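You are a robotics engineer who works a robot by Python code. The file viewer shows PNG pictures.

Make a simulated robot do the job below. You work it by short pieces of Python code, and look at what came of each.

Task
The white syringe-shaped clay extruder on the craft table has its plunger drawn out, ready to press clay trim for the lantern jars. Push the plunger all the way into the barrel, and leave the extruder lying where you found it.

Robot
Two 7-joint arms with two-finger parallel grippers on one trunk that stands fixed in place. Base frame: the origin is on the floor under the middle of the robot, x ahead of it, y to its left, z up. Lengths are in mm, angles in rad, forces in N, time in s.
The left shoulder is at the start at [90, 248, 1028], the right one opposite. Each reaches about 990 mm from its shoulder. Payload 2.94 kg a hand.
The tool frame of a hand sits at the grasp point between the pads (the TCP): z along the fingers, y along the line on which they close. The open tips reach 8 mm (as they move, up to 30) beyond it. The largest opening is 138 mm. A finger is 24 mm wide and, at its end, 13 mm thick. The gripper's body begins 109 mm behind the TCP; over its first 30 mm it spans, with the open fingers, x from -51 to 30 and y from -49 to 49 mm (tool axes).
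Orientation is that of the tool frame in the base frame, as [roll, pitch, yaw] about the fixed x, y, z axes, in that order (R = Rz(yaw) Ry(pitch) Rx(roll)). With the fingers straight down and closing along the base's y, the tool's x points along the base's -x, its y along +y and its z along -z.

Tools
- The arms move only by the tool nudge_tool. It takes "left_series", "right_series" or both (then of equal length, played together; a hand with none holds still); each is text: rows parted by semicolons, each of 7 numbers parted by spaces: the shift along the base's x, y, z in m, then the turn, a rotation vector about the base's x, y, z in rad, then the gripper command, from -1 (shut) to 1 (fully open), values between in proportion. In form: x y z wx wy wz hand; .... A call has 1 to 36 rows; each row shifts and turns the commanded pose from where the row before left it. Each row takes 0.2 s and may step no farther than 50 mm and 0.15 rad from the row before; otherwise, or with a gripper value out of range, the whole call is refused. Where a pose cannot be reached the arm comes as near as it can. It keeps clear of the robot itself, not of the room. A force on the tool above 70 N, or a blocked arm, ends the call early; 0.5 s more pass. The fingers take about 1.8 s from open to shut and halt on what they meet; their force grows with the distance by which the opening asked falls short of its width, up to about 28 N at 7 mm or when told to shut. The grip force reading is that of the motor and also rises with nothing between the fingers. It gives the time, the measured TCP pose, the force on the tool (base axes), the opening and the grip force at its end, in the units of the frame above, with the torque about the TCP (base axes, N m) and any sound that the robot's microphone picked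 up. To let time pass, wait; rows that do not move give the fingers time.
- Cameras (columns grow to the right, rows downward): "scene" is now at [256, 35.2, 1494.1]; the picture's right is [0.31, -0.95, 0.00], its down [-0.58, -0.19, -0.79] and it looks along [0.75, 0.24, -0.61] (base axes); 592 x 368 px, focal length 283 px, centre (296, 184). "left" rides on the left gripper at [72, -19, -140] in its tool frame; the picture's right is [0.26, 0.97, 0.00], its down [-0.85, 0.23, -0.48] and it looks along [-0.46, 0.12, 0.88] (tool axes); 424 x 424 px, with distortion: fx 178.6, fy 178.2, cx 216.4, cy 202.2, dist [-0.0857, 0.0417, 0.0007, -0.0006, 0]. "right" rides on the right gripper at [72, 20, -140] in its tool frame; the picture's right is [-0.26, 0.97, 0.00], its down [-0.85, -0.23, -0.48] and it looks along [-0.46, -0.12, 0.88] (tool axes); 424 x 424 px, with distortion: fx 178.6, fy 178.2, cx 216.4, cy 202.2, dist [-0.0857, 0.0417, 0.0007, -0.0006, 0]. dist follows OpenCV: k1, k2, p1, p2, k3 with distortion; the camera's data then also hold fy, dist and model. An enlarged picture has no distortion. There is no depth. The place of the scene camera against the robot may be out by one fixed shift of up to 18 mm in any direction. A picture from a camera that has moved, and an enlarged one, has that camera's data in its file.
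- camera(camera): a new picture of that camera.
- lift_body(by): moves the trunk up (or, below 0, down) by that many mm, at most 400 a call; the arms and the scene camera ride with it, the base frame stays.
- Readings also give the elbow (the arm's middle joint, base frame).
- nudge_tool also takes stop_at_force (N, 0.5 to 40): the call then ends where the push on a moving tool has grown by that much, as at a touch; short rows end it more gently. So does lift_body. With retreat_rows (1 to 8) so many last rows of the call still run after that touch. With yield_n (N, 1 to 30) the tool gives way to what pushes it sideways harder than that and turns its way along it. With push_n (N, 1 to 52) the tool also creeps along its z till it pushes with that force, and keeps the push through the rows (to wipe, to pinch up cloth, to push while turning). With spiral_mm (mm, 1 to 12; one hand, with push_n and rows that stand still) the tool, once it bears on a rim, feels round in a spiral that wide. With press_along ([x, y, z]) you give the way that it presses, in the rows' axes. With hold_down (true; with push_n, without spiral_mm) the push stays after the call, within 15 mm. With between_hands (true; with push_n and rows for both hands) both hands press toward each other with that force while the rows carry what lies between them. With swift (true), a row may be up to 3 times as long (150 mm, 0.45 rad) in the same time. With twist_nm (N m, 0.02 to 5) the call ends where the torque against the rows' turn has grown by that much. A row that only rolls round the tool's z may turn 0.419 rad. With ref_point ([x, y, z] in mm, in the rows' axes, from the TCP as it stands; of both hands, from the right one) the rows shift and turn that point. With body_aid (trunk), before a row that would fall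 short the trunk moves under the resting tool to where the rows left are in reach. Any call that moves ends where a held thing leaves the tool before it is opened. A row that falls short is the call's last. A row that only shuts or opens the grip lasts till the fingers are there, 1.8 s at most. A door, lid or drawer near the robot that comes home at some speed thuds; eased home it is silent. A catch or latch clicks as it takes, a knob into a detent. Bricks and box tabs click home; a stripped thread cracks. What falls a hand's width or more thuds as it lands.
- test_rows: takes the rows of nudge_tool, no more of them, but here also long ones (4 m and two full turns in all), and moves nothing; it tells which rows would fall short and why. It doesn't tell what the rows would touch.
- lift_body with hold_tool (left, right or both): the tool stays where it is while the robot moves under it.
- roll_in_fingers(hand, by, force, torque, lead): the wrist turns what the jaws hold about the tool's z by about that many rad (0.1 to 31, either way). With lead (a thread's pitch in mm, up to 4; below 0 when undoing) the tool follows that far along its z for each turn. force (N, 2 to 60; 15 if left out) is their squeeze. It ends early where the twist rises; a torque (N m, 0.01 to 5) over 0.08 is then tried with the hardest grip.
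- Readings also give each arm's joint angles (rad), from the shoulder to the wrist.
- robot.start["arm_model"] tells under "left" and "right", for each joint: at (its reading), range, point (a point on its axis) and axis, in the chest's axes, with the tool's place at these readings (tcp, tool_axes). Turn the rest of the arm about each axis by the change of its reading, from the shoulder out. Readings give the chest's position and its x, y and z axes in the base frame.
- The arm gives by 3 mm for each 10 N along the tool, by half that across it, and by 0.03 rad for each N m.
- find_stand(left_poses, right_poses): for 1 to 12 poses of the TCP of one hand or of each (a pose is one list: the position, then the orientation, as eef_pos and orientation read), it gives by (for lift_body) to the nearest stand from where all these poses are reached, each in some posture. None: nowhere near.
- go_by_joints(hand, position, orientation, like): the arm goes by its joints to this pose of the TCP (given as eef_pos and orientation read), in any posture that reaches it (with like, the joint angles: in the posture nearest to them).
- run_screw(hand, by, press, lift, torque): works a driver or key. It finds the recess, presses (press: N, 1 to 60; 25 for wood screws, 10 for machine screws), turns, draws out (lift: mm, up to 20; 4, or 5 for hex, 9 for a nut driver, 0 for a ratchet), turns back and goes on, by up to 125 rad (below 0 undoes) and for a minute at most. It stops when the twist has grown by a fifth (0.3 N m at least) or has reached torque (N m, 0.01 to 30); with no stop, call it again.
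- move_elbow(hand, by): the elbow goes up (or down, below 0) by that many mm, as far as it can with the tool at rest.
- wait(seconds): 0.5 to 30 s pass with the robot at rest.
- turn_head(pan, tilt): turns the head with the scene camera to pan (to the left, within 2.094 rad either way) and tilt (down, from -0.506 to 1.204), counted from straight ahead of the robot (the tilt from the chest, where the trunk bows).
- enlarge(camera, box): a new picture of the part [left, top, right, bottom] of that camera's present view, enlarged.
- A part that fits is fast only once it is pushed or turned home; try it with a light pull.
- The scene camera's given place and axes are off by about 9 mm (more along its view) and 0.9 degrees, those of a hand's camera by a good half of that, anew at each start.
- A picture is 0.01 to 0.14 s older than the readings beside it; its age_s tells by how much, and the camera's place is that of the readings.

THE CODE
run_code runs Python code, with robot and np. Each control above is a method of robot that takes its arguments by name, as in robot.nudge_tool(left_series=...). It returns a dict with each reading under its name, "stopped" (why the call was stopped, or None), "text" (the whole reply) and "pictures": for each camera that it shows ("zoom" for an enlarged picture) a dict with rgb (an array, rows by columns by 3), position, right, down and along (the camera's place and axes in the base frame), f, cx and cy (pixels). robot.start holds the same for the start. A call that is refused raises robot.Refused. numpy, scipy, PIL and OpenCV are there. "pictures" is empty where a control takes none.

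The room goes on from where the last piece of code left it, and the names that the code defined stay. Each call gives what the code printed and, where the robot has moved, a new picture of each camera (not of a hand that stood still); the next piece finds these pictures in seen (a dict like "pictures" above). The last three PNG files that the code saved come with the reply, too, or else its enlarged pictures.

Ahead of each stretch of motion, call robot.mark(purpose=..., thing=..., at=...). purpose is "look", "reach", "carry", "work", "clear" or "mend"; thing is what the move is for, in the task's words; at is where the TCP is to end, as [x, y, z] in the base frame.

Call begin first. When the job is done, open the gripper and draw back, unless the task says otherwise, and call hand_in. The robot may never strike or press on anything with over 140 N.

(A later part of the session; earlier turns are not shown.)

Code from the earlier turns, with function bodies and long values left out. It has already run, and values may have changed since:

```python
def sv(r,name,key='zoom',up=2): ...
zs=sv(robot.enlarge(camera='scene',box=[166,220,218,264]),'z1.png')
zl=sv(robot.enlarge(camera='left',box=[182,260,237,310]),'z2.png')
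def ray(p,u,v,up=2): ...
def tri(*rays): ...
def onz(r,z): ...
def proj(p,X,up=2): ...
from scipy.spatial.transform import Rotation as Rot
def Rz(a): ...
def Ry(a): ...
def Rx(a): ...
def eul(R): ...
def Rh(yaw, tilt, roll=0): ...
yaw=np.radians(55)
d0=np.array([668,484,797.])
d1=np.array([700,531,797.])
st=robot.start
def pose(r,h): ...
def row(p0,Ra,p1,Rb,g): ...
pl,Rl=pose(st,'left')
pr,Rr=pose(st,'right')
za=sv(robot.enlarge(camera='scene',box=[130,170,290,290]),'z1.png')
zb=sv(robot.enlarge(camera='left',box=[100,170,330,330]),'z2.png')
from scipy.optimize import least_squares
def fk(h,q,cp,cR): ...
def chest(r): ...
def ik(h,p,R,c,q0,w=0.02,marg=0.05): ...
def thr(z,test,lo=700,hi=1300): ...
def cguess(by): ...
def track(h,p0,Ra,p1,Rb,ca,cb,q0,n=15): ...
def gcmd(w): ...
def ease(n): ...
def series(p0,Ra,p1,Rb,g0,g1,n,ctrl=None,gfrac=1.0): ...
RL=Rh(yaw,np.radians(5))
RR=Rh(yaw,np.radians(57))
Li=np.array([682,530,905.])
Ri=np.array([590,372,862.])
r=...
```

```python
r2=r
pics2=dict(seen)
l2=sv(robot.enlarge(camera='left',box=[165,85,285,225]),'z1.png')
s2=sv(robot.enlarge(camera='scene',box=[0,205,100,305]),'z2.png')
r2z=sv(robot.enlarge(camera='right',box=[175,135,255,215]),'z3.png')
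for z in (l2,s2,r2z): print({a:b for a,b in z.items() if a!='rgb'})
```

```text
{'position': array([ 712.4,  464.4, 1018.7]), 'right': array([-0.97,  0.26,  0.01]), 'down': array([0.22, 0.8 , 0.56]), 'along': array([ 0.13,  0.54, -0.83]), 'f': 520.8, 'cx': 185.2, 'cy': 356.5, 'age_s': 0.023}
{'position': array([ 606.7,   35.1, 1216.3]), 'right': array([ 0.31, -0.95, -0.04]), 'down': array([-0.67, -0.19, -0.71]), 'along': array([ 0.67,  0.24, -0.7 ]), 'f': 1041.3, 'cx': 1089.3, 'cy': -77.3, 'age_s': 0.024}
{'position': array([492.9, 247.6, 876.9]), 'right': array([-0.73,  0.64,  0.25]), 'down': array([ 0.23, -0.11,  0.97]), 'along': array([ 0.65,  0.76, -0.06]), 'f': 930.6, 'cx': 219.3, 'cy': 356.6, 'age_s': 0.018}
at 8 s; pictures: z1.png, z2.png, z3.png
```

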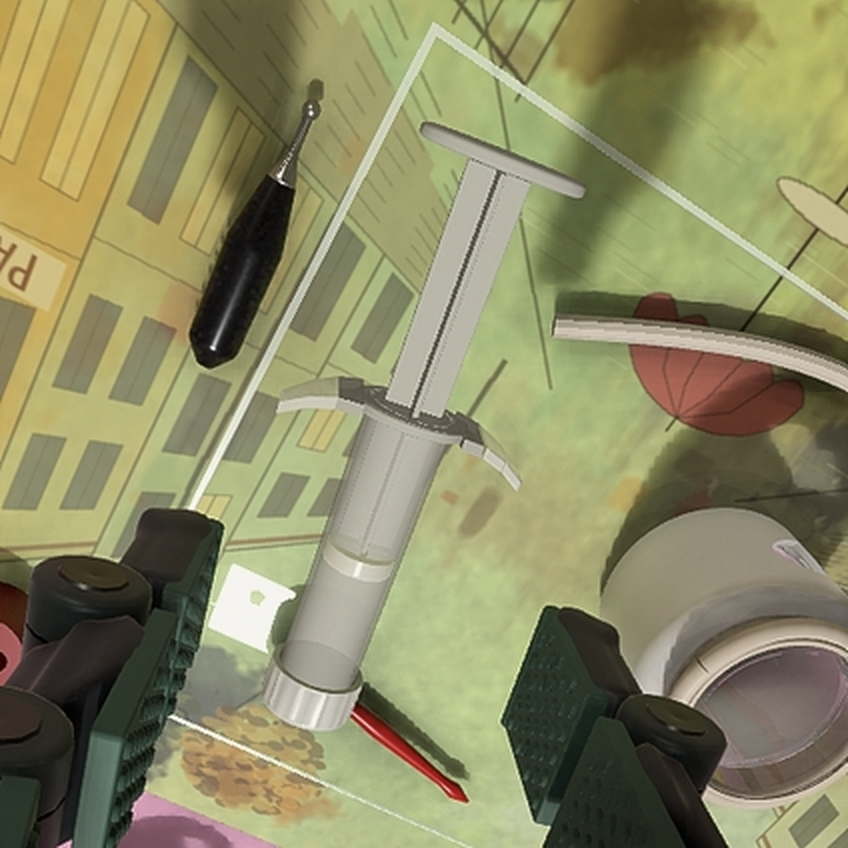

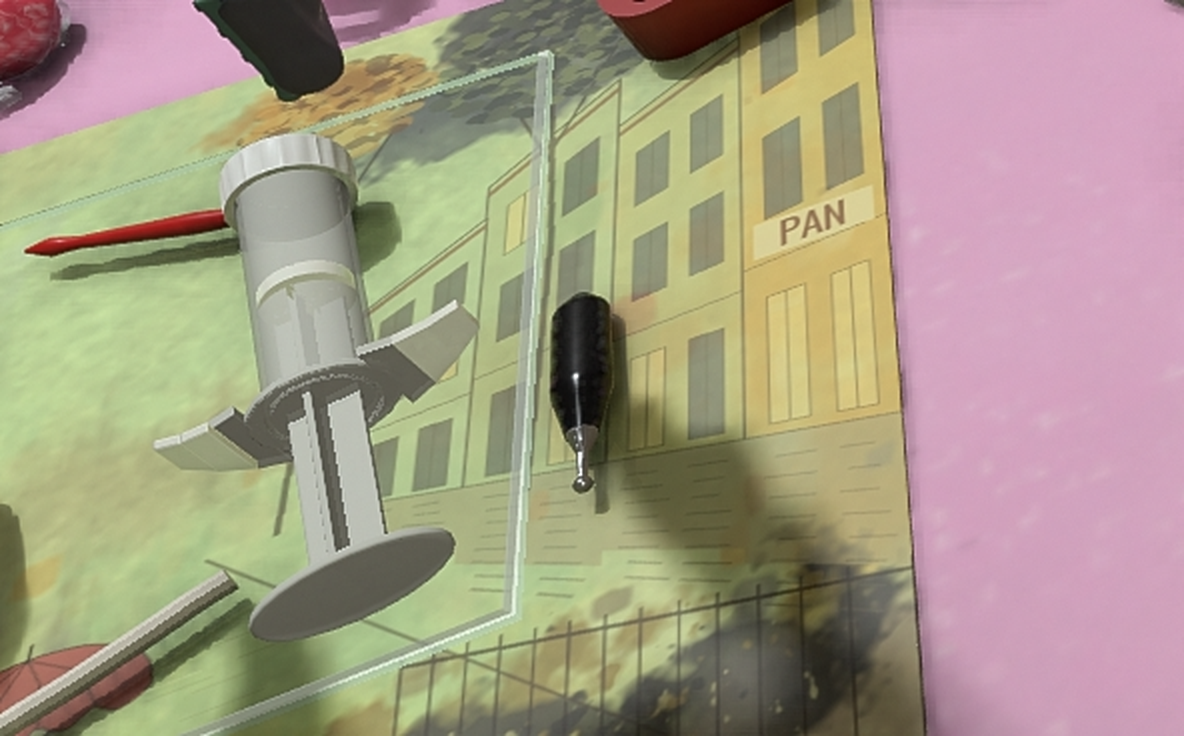

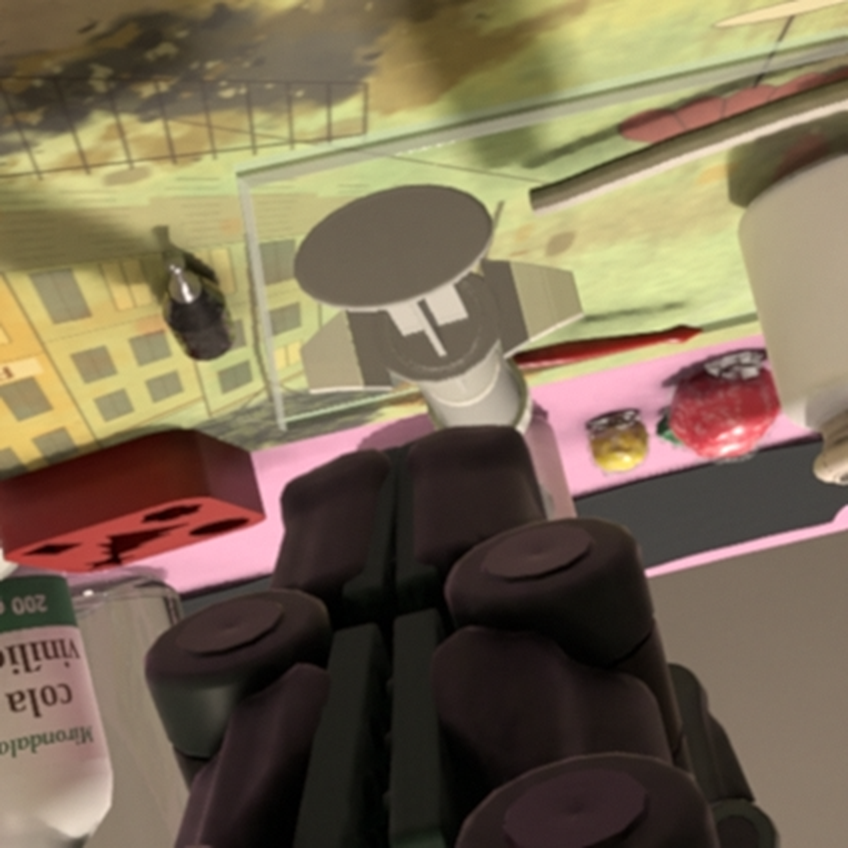

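```python
views={'zs':(zs,'scene'),'zl':(zl,'left'),'l2':(l2,'left'),'s2':(s2,'scene'),'r2':(r2z,'right'),'za':(za,'scene'),'zb':(zb,'left')}
obs={'ball':{'zs':(841,505),'zl':(58,211),'l2':(313,107),'s2':(583,483),'r2':(175,267)},
'gln':{'zs':(796,638),'zl':(50,90),'l2':(436,24),'s2':(516,610),'r2':(238,178)},
'glf':{'zs':(598,6),'zl':(533,603),'s2':(548,53),'r2':(282,430)},
'disc':{'zs':(637,596),'zl':(183,141),'l2':(503,157),'s2':(352,586),'r2':(394,245)},
'wL':{'zs':(343,432),'zl':(536,265),'l2':(519,487),'s2':(155,443),'r2':(583,315)},
'wR':{'zs':(652,286),'zl':(303,405),'l2':(279,408),'s2':(456,301),'r2':(309,390)},
'red':{'zs':(27,224),'l2':(467,800),'s2':(25,251),'r2':(703,331)},
'strip':{'zs':(451,594),'zl':(393,118),'l2':(554,325),'s2':(229,581),'r2':(532,200)},
'matc':{'za':(760,610),'zb':(174,436)}}
cams=['scene','left','right']
def corr(p,e,cam,sh=np.zeros(3)):
    C=np.array([p['right'],p['down'],p['along']]).T
    C2=C@Rot.from_rotvec(e[3:6]).as_matrix(); q=dict(p)
    q['position']=np.array(p['position'])+C@e[:3]+(sh if cam=='scene' else 0); q['right'],q['down'],q['along']=C2.T
    return q
def ba():
    names=list(obs); X0=[tri(*[ray(views[v][0],*uv) for v,uv in obs[n].items()])[0] for n in names]
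    def f(x):
        E=x[:18].reshape(3,6); sh=x[18:21]; X=x[21:].reshape(-1,3); res=[]
        cv={v:corr(p,E[cams.index(c)],c,sh) for v,(p,c) in views.items()}
        for n,Xi in zip(names,X):
            for v,uv in obs[n].items():
                p=cv[v]; dep=(Xi-p['position'])@p['along']
                res+=list((proj(p,Xi)-uv)/(2*p['f'])*dep/(0.5+dep*0.001))
        res+=list(E[0,:3]/6)+list(E[0,3:]/0.01)+list(E[1:,:3].ravel()/3)+list(E[1:,3:].ravel()/0.006)+list(sh/8)
        return np.array(res)
    s=least_squares(f,np.r_[np.zeros(21),np.ravel(X0)],x_scale=np.r_[np.tile([1,1,1,.002,.002,.002],3),np.ones(3+3*len(names))])
    cov=np.linalg.inv(s.jac.T@s.jac); sd=np.sqrt(np.diag(cov))[21:].reshape(-1,3)
    E=s.x[:18].reshape(3,6); sh=s.x[18:21]; X=dict(zip(names,s.x[21:].reshape(-1,3)))
    print('rms',np.sqrt(np.mean(s.fun**2)),'max',np.abs(s.fun).max()); print(E[:,:3],np.degrees(E[:,3:]),sh)
    for (n,x),d in zip(X.items(),sd): print(n,x,d)
    return E,sh,X
E,sh,X=ba()
def cv(p,c): return corr(p,E[cams.index(c)],c,sh)
```

```text
rms 0.4460860638432212 max 1.4489655004683897
[[-2.56  2.08  7.46]
 [-0.38 -0.61 -0.13]
 [-0.7   1.62 -2.35]] [[ 0.06  0.56 -0.83]
 [-0.01  0.17 -0.04]
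 [-0.05 -0.3   0.05]] [  4.9    6.87 -10.34]
ball [725.19 476.59 767.63] [1.73 1.84 2.67]
gln [697.51 469.05 763.94] [1.67 1.83 2.62]
glf [824.06 598.11 764.01] [2.11 2.1  2.96]
disc [689.13 494.61 777.14] [1.59 1.76 2.61]
wL [699.7  563.73 782.04] [1.51 1.65 2.71]
wR [749.33 531.   781.52] [1.7  1.78 2.76]
red [731.83 664.12 769.34] [1.54 2.02 3.08]
strip [683.57 532.51 767.68] [1.52 1.69 2.68]
matc [695.8  356.93 761.28] [2.78 2.24 3.46]
at 8 s; pictures: none, as the robot has not moved
```

```python
L2=cv(l2,'left'); S2=cv(s2,'scene'); R2=cv(r2z,'right'); ZL=cv(zl,'left'); ZS=cv(zs,'scene')
D=X['disc'].copy()
P={}
for n,uv in {'discR':(421,127),'discL':(586,193),'shaftR':(387,397),'shaftL':(443,416),'barR1':(361,425),'barL1':(447,446),'barR2':(287,640),'barL2':(362,665),'capR':(264,690),'capL':(355,720),'capbR':(274,655),'capbL':(364,683)}.items():
    P[n]=onz(ray(L2,*uv),777.3); 
m1=(P['barR1']+P['barL1'])/2; m2=(P['capR']+P['capL'])/2
a=m2-D; a[2]=0; a/=np.linalg.norm(a); print('yaw',np.degrees(np.arctan2(a[1],a[0])))
lat=np.array([-a[1],a[0],0])
def sl(x): return np.array([(x-D)@a,(x-D)@lat,x[2]-764])
for n,x in {**P,**X}.items(): print(n,sl(x))
print('flange top',sl(onz(ray(L2,406,430),790)),'piston top',sl(onz(ray(L2,355,572),787)),'cap top back',sl(onz(ray(L2,312,690),790)),'cap top front',sl(onz(ray(L2,305,728),790)))
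# disc outline from the right camera, on the plane s=0
def onplane(r,p,n): o,d=r; return o+d*((p-o)@n)/(d@n)
for uv in [(296,268),(493,220),(410,185),(378,306)]: print('disc',sl(onplane(ray(R2,*uv),D,a)))
# left pad corners in the tool frame
pl2,Rl2=pose(r2,'left'); pr2,Rr2=pose(r2,'right')
for uv,x in [((556,606),12),((502,720),-12),((222,520),12)]:
    q=onplane(ray(L2,*uv),pl2+Rl2[:,0]*x,Rl2[:,0]); print('pad',Rl2.T@(q-pl2))
for uv in [(556,606),(502,720)]:
    q=onplane(ray(L2,*uv),pl2+Rl2[:,1]*28,Rl2[:,1]); print('pad y',Rl2.T@(q-pl2))
for uv in [(400,447),(450,428),(515,428),(350,452),(288,485),(395,608),(540,550),(228,628)]:
    q=onplane(ray(R2,*uv),pr2+Rr2[:,0]*12,Rr2[:,0]); print('rtip',Rr2.T@(q-pr2))
```

```text
yaw 56.92664563989643
discR [  0.38 -18.33  13.3 ]
discL [ 0.9  18.57 13.3 ]
shaftR [54.25 -7.25 13.3 ]
shaftL [54.38  6.65 13.3 ]
barR1 [ 62.38 -10.93  13.3 ]
barL1 [60.84 10.09 13.3 ]
barR2 [123.61 -11.68  13.3 ]
barL2 [124.85   9.69  13.3 ]
capR [140.71 -13.38  13.3 ]
capL [142.51  13.38  13.3 ]
capbR [129.13 -13.73  13.3 ]
capbL [130.14  11.98  13.3 ]
ball [  4.58 -40.05   3.63]
gln [-16.85 -20.98  -0.06]
glf [160.36 -56.59   0.01]
disc [ 0.    0.   13.14]
wL [63.68 28.86 18.04]
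wR [ 63.34 -30.59  17.52]
red [165.35  56.71   5.34]
strip [28.72 25.34  3.68]
matc [-111.74  -80.73   -2.72]
flange top [56.36 -2.38 26.  ] piston top [94.56 -2.04 23.  ] cap top back [128.78  -2.76  26.  ] cap top front [140.85  -1.12  26.  ]
disc [ -0.   -17.65  11.99]
disc [ 0.   17.69 13.92]
disc [-0.    5.35  3.75]
disc [-0.   -5.36 22.63]
pad [12.   32.58 36.93]
pad [-12.    30.23  35.08]
pad [ 12.   -28.88  36.51]
pad y [17.34 28.   21.65]
pad y [-8.21 28.   27.38]
rtip [12.   -2.69 32.84]
rtip [12.   2.5 34.6]
rtip [12.    9.09 29.76]
rtip [12.   -8.03 35.19]
rtip [ 12.   -14.25  30.25]
rtip [12.   -2.2  -5.21]
rtip [12.   10.26 -0.84]
rtip [ 12.   -17.13  -0.87]
at 8 s; pictures: none, as the robot has not moved
```

```python
c1=chest(r2)
for h in ('left','right'):
    p,R,Pp=fk(h,r2[h+'_joint angles'],*c1); print(p,r2[h+'_eef_pos'],np.array(eul(R)))
yaw=np.arctan2(a[1],a[0])
G=D+a*100-lat*0.6
def tr2(h,q,poses):
    for p,R in poses:
        q,e,er,el=ik(h,p,R,c1,np.array(q),marg=0.0); print('  ',q,round(e,1),el)
for tl in (5,8,10,12):
    R=Rh(yaw,np.radians(tl)); g=G-R[:,2]*20
    print(tl,g); tr2('left',r2['left_joint angles'],[(g-R[:,2]*50,R),(g,R),(g+[0,0,20],R)])
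    print(robot.test_rows(left_series=series(pl2,Rl2,g-R[:,2]*40,R,gcmd(56),gcmd(44),4)+'; '+series(g-R[:,2]*40,R,g,R,gcmd(44),gcmd(44),4))['text'])
R=Rh(yaw,np.radians(59))
tp=lambda s:D+a*s+[0,0,12]-30*R[:,2]
tr2('right',r2['right_joint angles'],[(tp(-30),R),(tp(50),R)])
print(robot.test_rows(right_series=series(pr2,Rr2,tp(-30),R,-1,-1,6)+'; '+series(tp(-30),R,tp(55),R,-1,-1,6))['text'])
```

```text
[736.03 550.11 888.16] [734.4, 549.1, 888.1] [ 3.11  0.09 -2.1 ]
[596.3  369.91 867.73] [596.3, 369.8, 867.0] [ 3.09  1.03 -2.19]
5 [743.25 576.62 797.07]
   [-0.08  2.    1.16  1.53  1.83 -1.96  1.33] 0.0 [404.79 579.34 950.61]
   [-0.13  1.94  1.12  1.62  1.81 -1.86  1.35] 0.0 [394.16 589.41 933.66]
   [-0.11  1.96  1.13  1.58  1.82 -1.9   1.34] 0.0 [398.8  585.43 940.45]
every row is in reach
8 [742.68 575.75 796.95]
   [-0.07  1.97  1.17  1.61  1.79 -1.95  1.37] 0.0 [399.14 583.57 945.08]
   [-0.12  1.92  1.12  1.68  1.76 -1.85  1.38] 0.0 [389.17 592.63 928.84]
   [-0.1   1.94  1.14  1.64  1.77 -1.89  1.36] 0.0 [393.82 588.85 935.61]
every row is in reach
10 [742.3  575.17 796.84]
   [-0.07  1.96  1.17  1.65  1.76 -1.95  1.39] 0.0 [395.7  586.11 941.49]
   [-0.12  1.91  1.12  1.72  1.73 -1.85  1.4 ] 0.0 [386.07 594.58 925.7 ]
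   [-0.1   1.93  1.14  1.68  1.74 -1.89  1.38] 0.0 [390.74 590.94 932.44]
every row is in reach
12 [741.93 574.6  796.71]
   [-0.06  1.94  1.18  1.7   1.73 -1.95  1.41] 0.0 [392.5  588.45 937.99]
   [-0.11  1.9   1.12  1.76  1.69 -1.84  1.41] 0.0 [383.15 596.4  922.64]
   [-0.1   1.92  1.14  1.72  1.71 -1.88  1.4 ] 0.0 [387.83 592.89 929.34]
every row is in reach
   [ 2.32  0.1  -1.23  1.71  0.68 -1.22  1.26] 0.0 [653.05 -65.01 857.08]
   [ 2.37 -0.04 -1.24  1.35  0.74 -1.05  1.13] 0.0 [622.83 -16.67 863.29]
every row is in reach
at 8 s; pictures: scene
```

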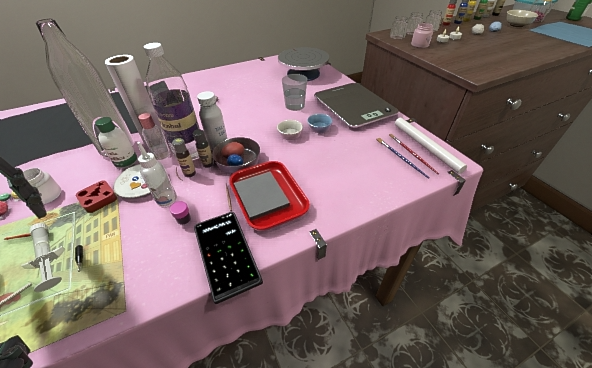

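```python
RL=Rh(yaw,np.radians(4)); G=D+a*88-lat*0.6
g=G-RL[:,2]*21
pre=g-RL[:,2]*28
robot.mark(purpose='reach',thing='clay extruder',at=list(g))
r=robot.nudge_tool(left_series=series(pl2,Rl2,pre,RL,gcmd(56),gcmd(42),6,ctrl=pre-RL[:,2]*30))
print(pre,eul(RL)); print(r['text']); r3=r
l3=sv(robot.enlarge(camera='left',box=[140,60,300,270]),'z1.png')
s3=sv(robot.enlarge(camera='scene',box=[0,195,100,305]),'z2.png')
r3z=sv(robot.enlarge(camera='right',box=[175,135,255,215]),'z3.png')
```

```text
[735.79 565.16 826.02] [np.float64(-3.141592653589793), np.float64(0.0698131700797735), np.float64(-2.1480352550575263)]
t: 11.2
left_eef_pos: [718.4, 571.1, 871.1]
left_orientation: [-3.086, 0.149, -2.055]
left_force: [0.0, -0.7, 0.3]
left_torque: [0.01, -0.02, -0.01]
left_grip_width: 42.0
left_finger_force: 0.0
left_joint angles: [-0.017, 1.944, 1.19, 1.623, 1.784, -1.993, 1.463]
left_elbow: [275.9, 588.6, 961.0]
right_eef_pos: [605.6, 350.7, 856.5]
right_orientation: [3.083, 1.038, -2.223]
right_force: [-0.2, -0.5, -0.1]
right_torque: [0.01, 0.02, 0.01]
right_grip_width: 0.0
right_finger_force: 22.8
right_joint angles: [2.309, 0.265, -1.101, 2.072, 0.757, -1.449, 1.367]
right_elbow: [565.6, -120.8, 928.1]
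left joints allow a turn about the tool's z of: [4.189, -1.571]
trunk travel left (down, up): [-1.0, 733.0]
chest position: [263.5, 0.8, 825.0]
chest axes: [[0.8228, -0.0005, -0.5683], [0.0004, 1.0, -0.0002], [0.5683, -0.0001, 0.8228]]
head pan, tilt: [0.316, 0.66]
stops so far: 1
stopped in row 6 (left hand): the arm was blocked; the commanded pose is now the measured one
at 11 s; pictures: scene, right, left, z1.png, z2.png, z3.png
```

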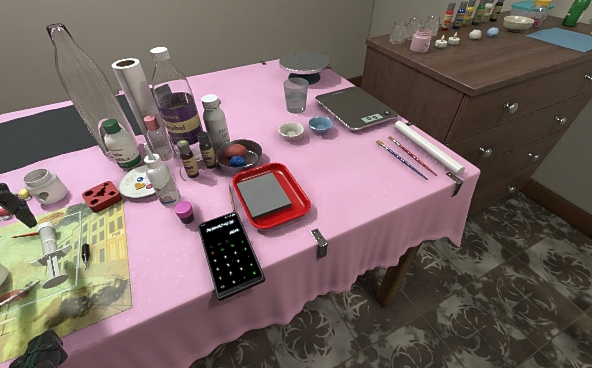

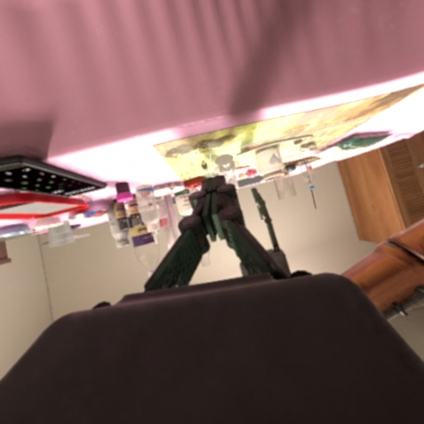

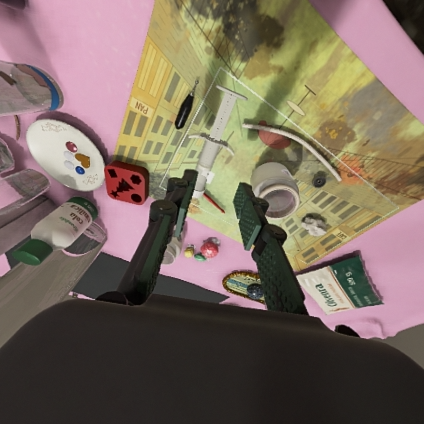

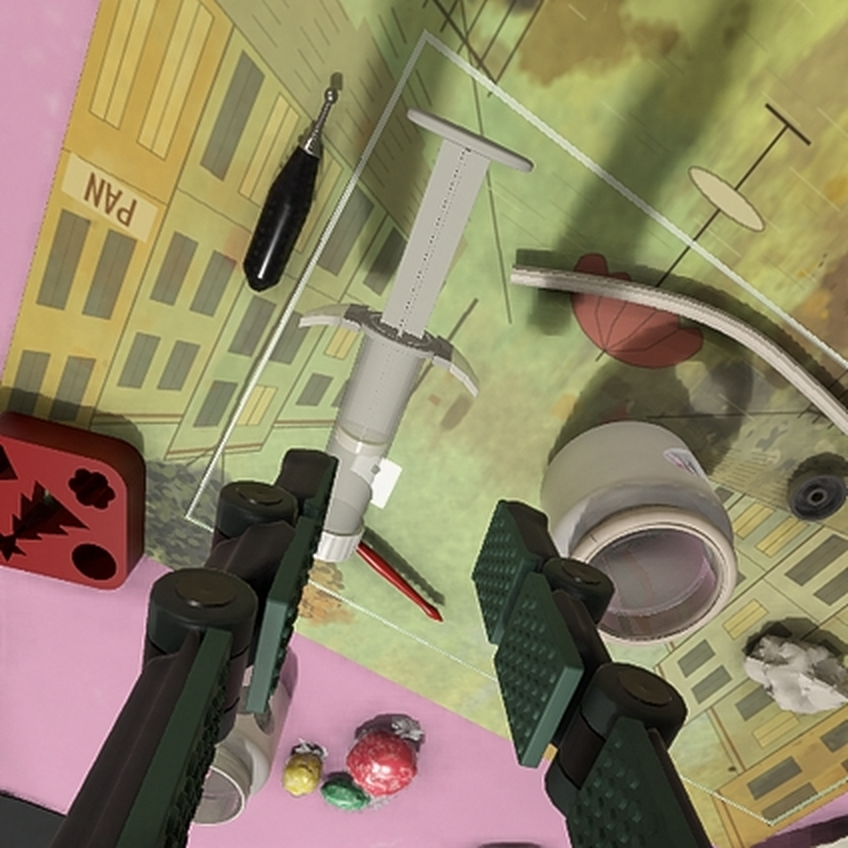

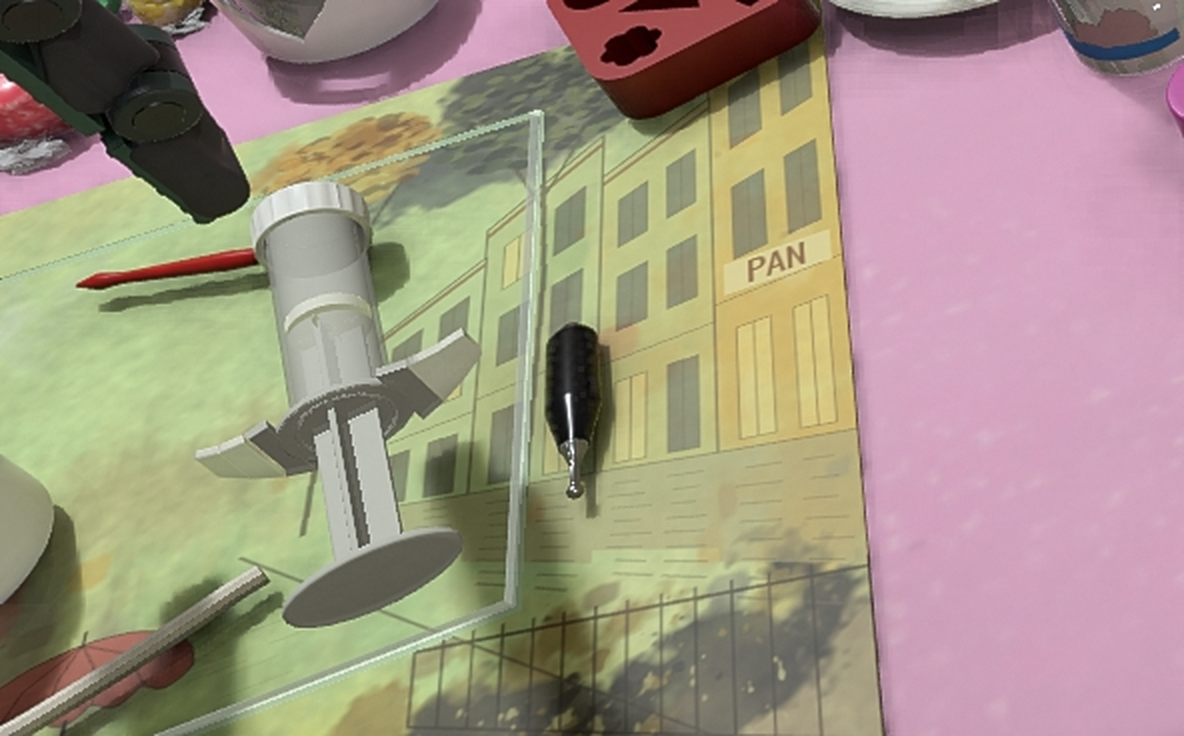

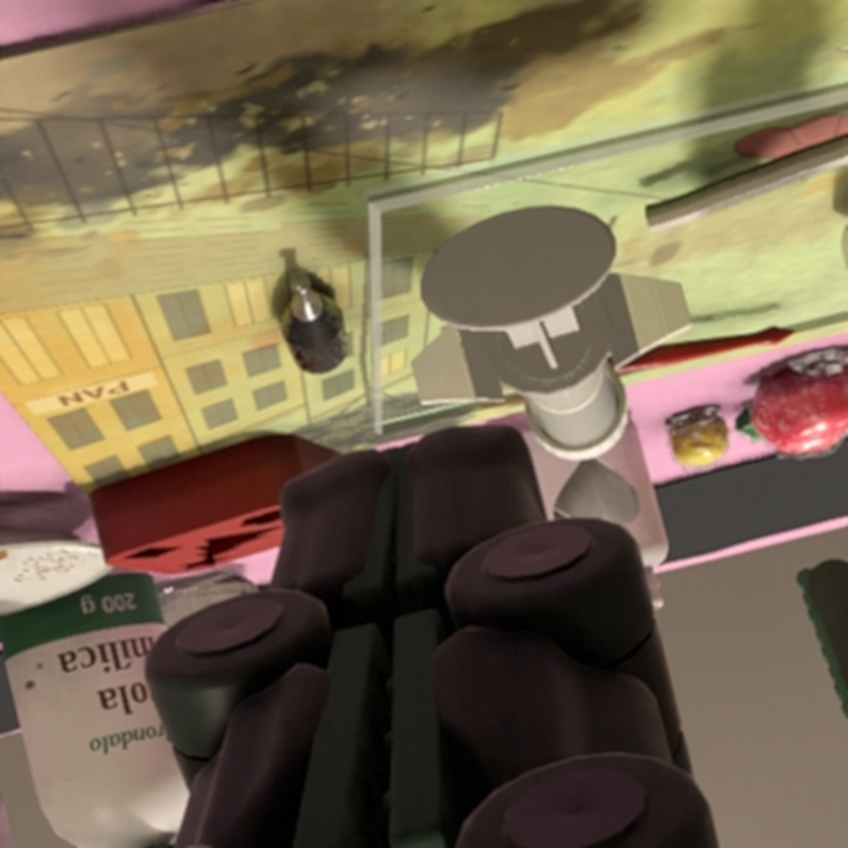

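```python
for rr in (r2,r3):
  for h in ('left','right'):
    p,R,Pp=fk(h,rr[h+'_joint angles'],*chest(rr)); print(h,p,rr[h+'_eef_pos'],'elbow',Pp[3],rr[h+'_elbow'],'sh',Pp[1],'wr',Pp[5])
robot.mark(purpose='look',thing='clay extruder')
r=robot.turn_head(pan=1.25,tilt=0.45); print(r['text']); r4=r
```

```text
left [736.03 550.11 888.16] [734.4, 549.1, 888.1] elbow [418.95 563.54 972.96] [298.3, 560.1, 997.2] sh [286.05 250.13 813.77] wr [ 732.04  526.58 1144.12]
right [596.3  369.91 867.73] [596.3, 369.8, 867.0] elbow [ 665.28 -101.21  891.7 ] [555.4, -101.2, 945.4] sh [ 319.54 -236.6   833.86] wr [ 479.01  183.7  1000.42]
left [720.04 570.47 870.16] [718.4, 571.1, 871.1] elbow [383.13 587.06 941.75] [275.9, 588.6, 961.0] sh [279.45 249.15 814.15] wr [ 689.2   543.11 1123.92]
right [606.47 350.91 857.59] [605.6, 350.7, 856.5] elbow [ 666.97 -121.16  877.84] [565.6, -120.8, 928.1] sh [ 312.56 -237.86  833.38] wr [484.75 165.74 987.71]
t: 12.8
left_eef_pos: [717.5, 564.1, 870.6]
left_orientation: [-3.087, 0.161, -2.086]
left_force: [-0.4, -0.3, 0.0]
left_torque: [-0.01, -0.02, 0.01]
left_grip_width: 42.0
left_finger_force: 0.1
left_joint angles: [-0.01, 1.936, 1.201, 1.656, 1.785, -2.0, 1.457]
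left_elbow: [273.4, 588.3, 960.0]
right_eef_pos: [600.9, 354.7, 862.2]
right_orientation: [3.082, 1.047, -2.214]
right_force: [-0.7, 0.4, 0.7]
right_torque: [0.01, -0.03, 0.0]
right_grip_width: 0.0
right_finger_force: 21.9
right_joint angles: [2.323, 0.258, -1.1, 2.072, 0.757, -1.449, 1.374]
right_elbow: [563.2, -118.1, 934.9]
trunk travel left (down, up): [-1.0, 733.0]
chest position: [264.3, 1.0, 825.6]
chest axes: [[0.8223, -0.0006, -0.5691], [0.0, 1.0, -0.0009], [0.5691, 0.0007, 0.8223]]
head pan, tilt: [1.25, 0.452]
stops so far: 1
at 13 s; pictures: scene, right, left
```

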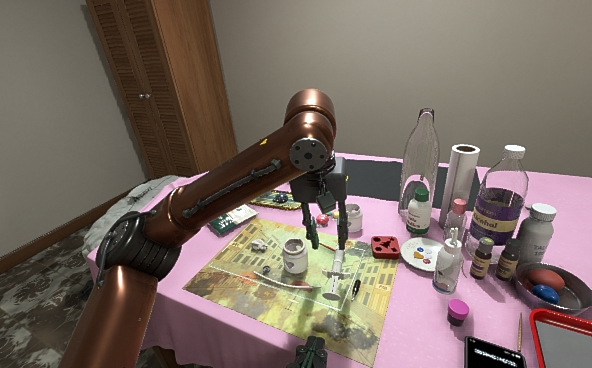

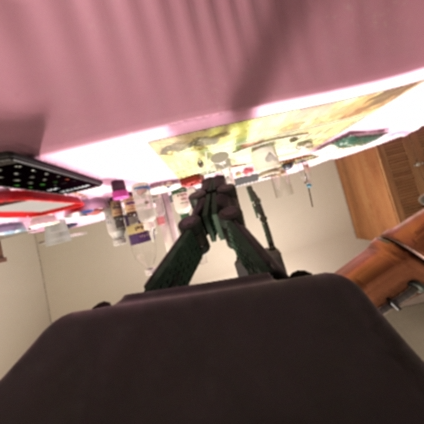

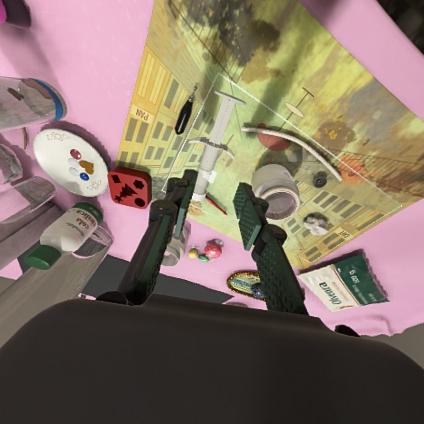

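```python
robot.mark(purpose='look',thing="the robot's own foot")
r=robot.turn_head(pan=0.3,tilt=1.15); print(r['text']); r5=r
b=sv(robot.camera(camera='scene'),'z1.png',key='scene')
print({k:v for k,v in b.items() if k!='rgb'})
```

```text
t: 14.4
left_eef_pos: [707.6, 561.6, 867.4]
left_orientation: [-3.076, 0.149, -2.099]
left_force: [0.3, 0.3, 0.1]
left_torque: [-0.02, -0.03, 0.0]
left_grip_width: 42.0
left_finger_force: 0.1
left_joint angles: [0.0, 1.909, 1.21, 1.682, 1.798, -2.011, 1.459]
left_elbow: [269.7, 591.2, 950.0]
right_eef_pos: [600.5, 354.7, 860.1]
right_orientation: [3.083, 1.042, -2.22]
right_force: [0.3, 0.3, 0.8]
right_torque: [0.01, 0.02, 0.03]
right_grip_width: 0.0
right_finger_force: 22.0
right_joint angles: [2.32, 0.258, -1.1, 2.07, 0.759, -1.45, 1.374]
right_elbow: [565.9, -116.3, 933.0]
trunk travel left (down, up): [-1.0, 733.0]
chest position: [263.3, 0.9, 825.2]
chest axes: [[0.8227, -0.0006, -0.5685], [0.0, 1.0, -0.0011], [0.5685, 0.0009, 0.8227]]
head pan, tilt: [0.3, 1.148]
stops so far: 1
{'position': array([ 556.7,   22.7, 1178.6]), 'right': array([ 0.29, -0.96, -0.03]), 'down': array([-0.91, -0.27, -0.31]), 'along': array([ 0.29,  0.12, -0.95]), 'f': 283.0, 'cx': 296.0, 'cy': 184.0, 'age_s': 0.028}
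at 14 s; pictures: scene, left, z1.png
```

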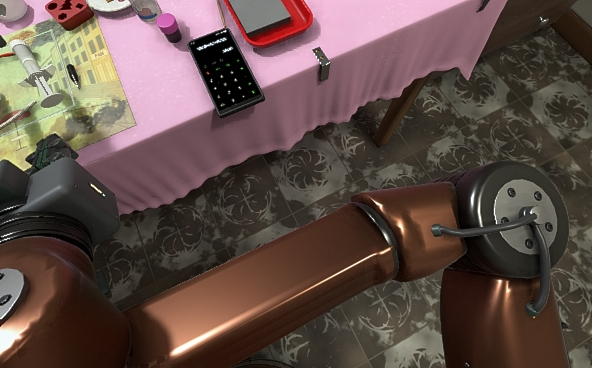

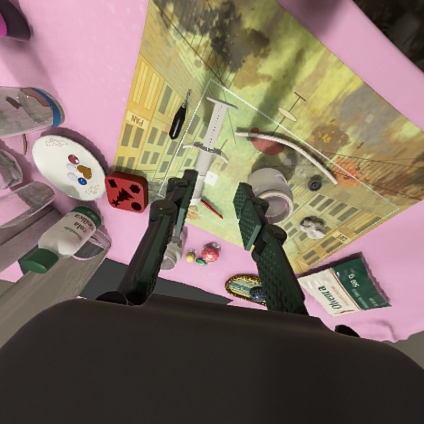

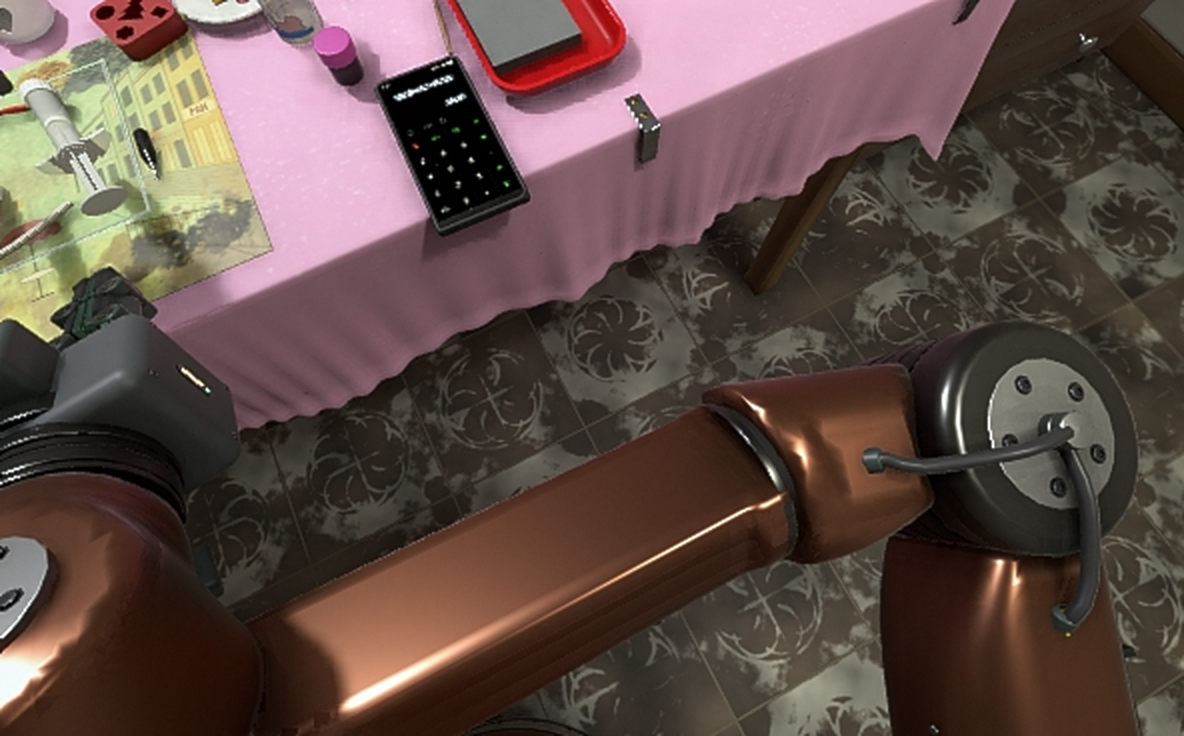

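```python
def lean(rr):
    out=[]
    for h in ('left','right'):
        p,R,Pp=fk(h,rr[h+'_joint angles'],*chest(rr)); out.append(Pp[3]-np.array(rr[h+'_elbow']))
    c=chest(rr); print('elbow mismatch',out,'chest',c[0],'pitch',round(float(np.arcsin(-c[1][2,0])),3))
robot.mark(purpose='mend',thing='trunk off its lowest stand',at=r5['left_eef_pos'])
r=robot.lift_body(by=60,hold_tool='both'); print(r['text']); r6=r; lean(r5); lean(r6)
```

```text
t: 16.2
left_eef_pos: [647.0, 558.5, 876.7]
left_orientation: [-3.078, 0.118, -2.157]
left_force: [-0.6, -0.5, -0.1]
left_torque: [0.05, 0.04, -0.01]
left_grip_width: 42.0
left_finger_force: 0.1
left_joint angles: [-0.251, 1.876, 1.166, 1.761, 1.827, -1.84, 1.405]
left_elbow: [227.8, 599.2, 1002.8]
right_eef_pos: [588.2, 349.5, 863.6]
right_orientation: [-3.087, 1.02, -2.152]
right_force: [0.6, 0.5, 0.2]
right_torque: [0.02, 0.05, 0.06]
right_grip_width: 0.0
right_finger_force: 21.9
right_joint angles: [2.11, 0.267, -1.208, 2.023, 0.661, -1.363, 1.332]
right_elbow: [551.2, -141.0, 946.7]
trunk travel left (down, up): [-61.0, 673.0]
chest position: [195.2, 1.6, 887.4]
chest axes: [[0.8943, -0.0004, -0.4474], [0.0001, 1.0, -0.0009], [0.4474, 0.0007, 0.8943]]
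head pan, tilt: [0.3, 1.148]
stops so far: 1
the left hand was carried 63.0 mm aside
the right hand was carried 13.0 mm aside
elbow mismatch [array([105.52,   1.51, -17.41]), array([ 99.38,  -1.18, -51.42])] chest [263.3   0.9 825.2] pitch 0.605
elbow mismatch [array([59.17,  0.18, -8.25]), array([ 54.07,   2.55, -27.83])] chest [195.2   1.6 887.4] pitch 0.464
at 16 s; pictures: scene, right, left
```

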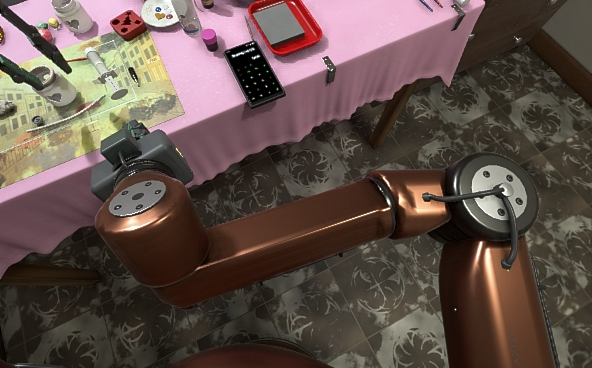

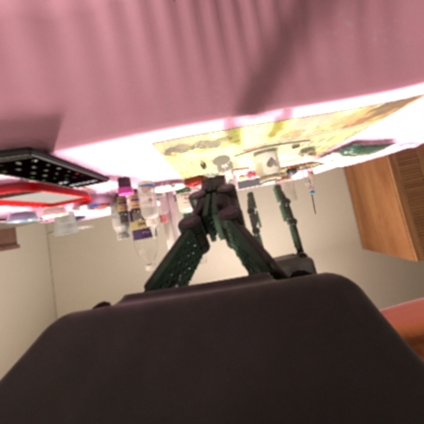

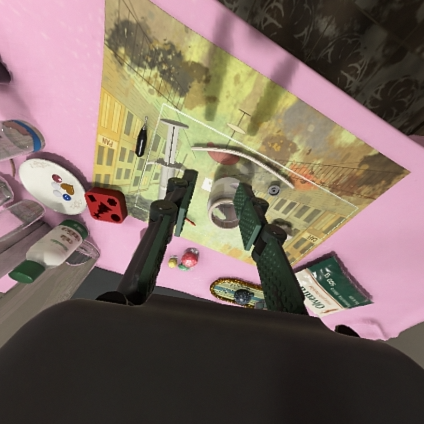

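```python
robot.mark(purpose='mend',thing='trunk back to its starting height',at=r6['left_eef_pos'])
r=robot.lift_body(by=139,hold_tool='both'); print(r['text']); r7=r; lean(r7)
```

```text
t: 19.1
left_eef_pos: [639.5, 545.0, 859.6]
left_orientation: [-3.109, 0.07, -2.194]
left_force: [-0.4, 0.1, 0.6]
left_torque: [-0.01, -0.03, 0.04]
left_grip_width: 42.0
left_finger_force: 0.0
left_joint angles: [-0.888, 2.3, 0.927, 1.489, 2.014, -1.243, 1.227]
left_elbow: [269.9, 532.7, 1191.8]
right_eef_pos: [596.3, 353.1, 856.3]
right_orientation: [-3.133, 1.013, -2.179]
right_force: [-0.4, -0.7, 0.3]
right_torque: [0.0, -0.01, -0.07]
right_grip_width: 0.0
right_finger_force: 22.2
right_joint angles: [1.66, 0.239, -1.417, 1.717, 0.454, -0.927, 1.251]
right_elbow: [489.4, -180.1, 984.7]
trunk travel left (down, up): [-200.0, 534.0]
chest position: [77.0, 1.7, 1029.9]
chest axes: [[0.9765, -0.0003, -0.2156], [0.0001, 1.0, -0.0009], [0.2156, 0.0009, 0.9765]]
head pan, tilt: [0.3, 1.148]
stops so far: 1
the left hand was carried 15.0 mm aside
elbow mismatch [array([-0.29,  1.26, -0.89]), array([-1.59,  2.3 , -1.26])] chest [  77.     1.7 1029.9] pitch 0.217
at 19 s; pictures: scene, right, left
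```

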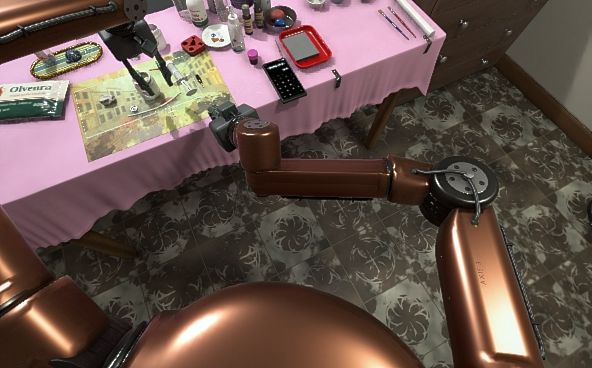

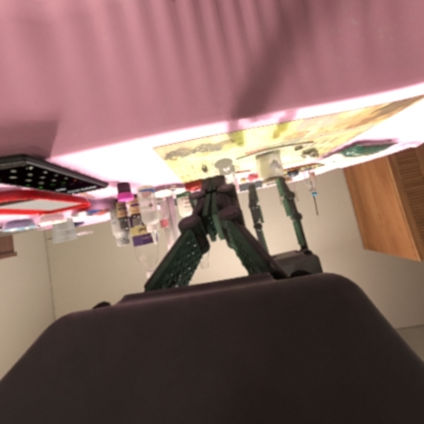

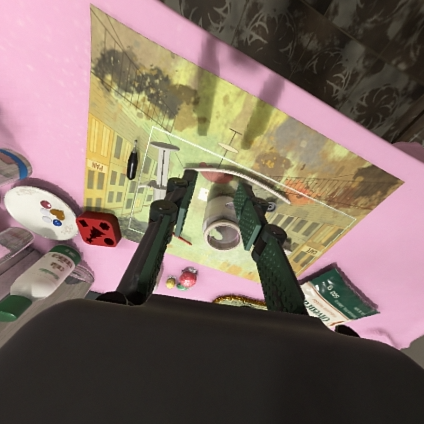

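```python
l7=sv(robot.enlarge(camera='left',box=[105,112,225,252]),'z1.png')
s7=sv(robot.enlarge(camera='scene',box=[140,48,230,108]),'z2.png')
r7z=sv(robot.enlarge(camera='right',box=[180,135,260,215]),'z3.png')
for nm,p,c in (('l7',l7,'left'),('s7',s7,'scene'),('r7',r7z,'right')):
    print(nm,{n:np.round(proj(cv(p,c),x)).astype(int).tolist() for n,x in X.items()})
```

```text
l7 {'ball': [259, 175], 'gln': [357, 88], 'glf': [221, 696], 'disc': [434, 209], 'wL': [533, 510], 'wR': [280, 454], 'red': [595, 794], 'strip': [548, 348], 'matc': [-2, -642]}
s7 {'ball': [811, 495], 'gln': [795, 597], 'glf': [555, 114], 'disc': [666, 558], 'wL': [418, 441], 'wR': [636, 328], 'red': [139, 287], 'strip': [526, 564], 'matc': [1222, 727]}
r7 {'ball': [249, 311], 'gln': [318, 231], 'glf': [335, 457], 'disc': [466, 297], 'wL': [646, 360], 'wR': [374, 429], 'red': [757, 372], 'strip': [603, 253], 'matc': [-294, 122]}
at 19 s; pictures: z1.png, z2.png, z3.png
```

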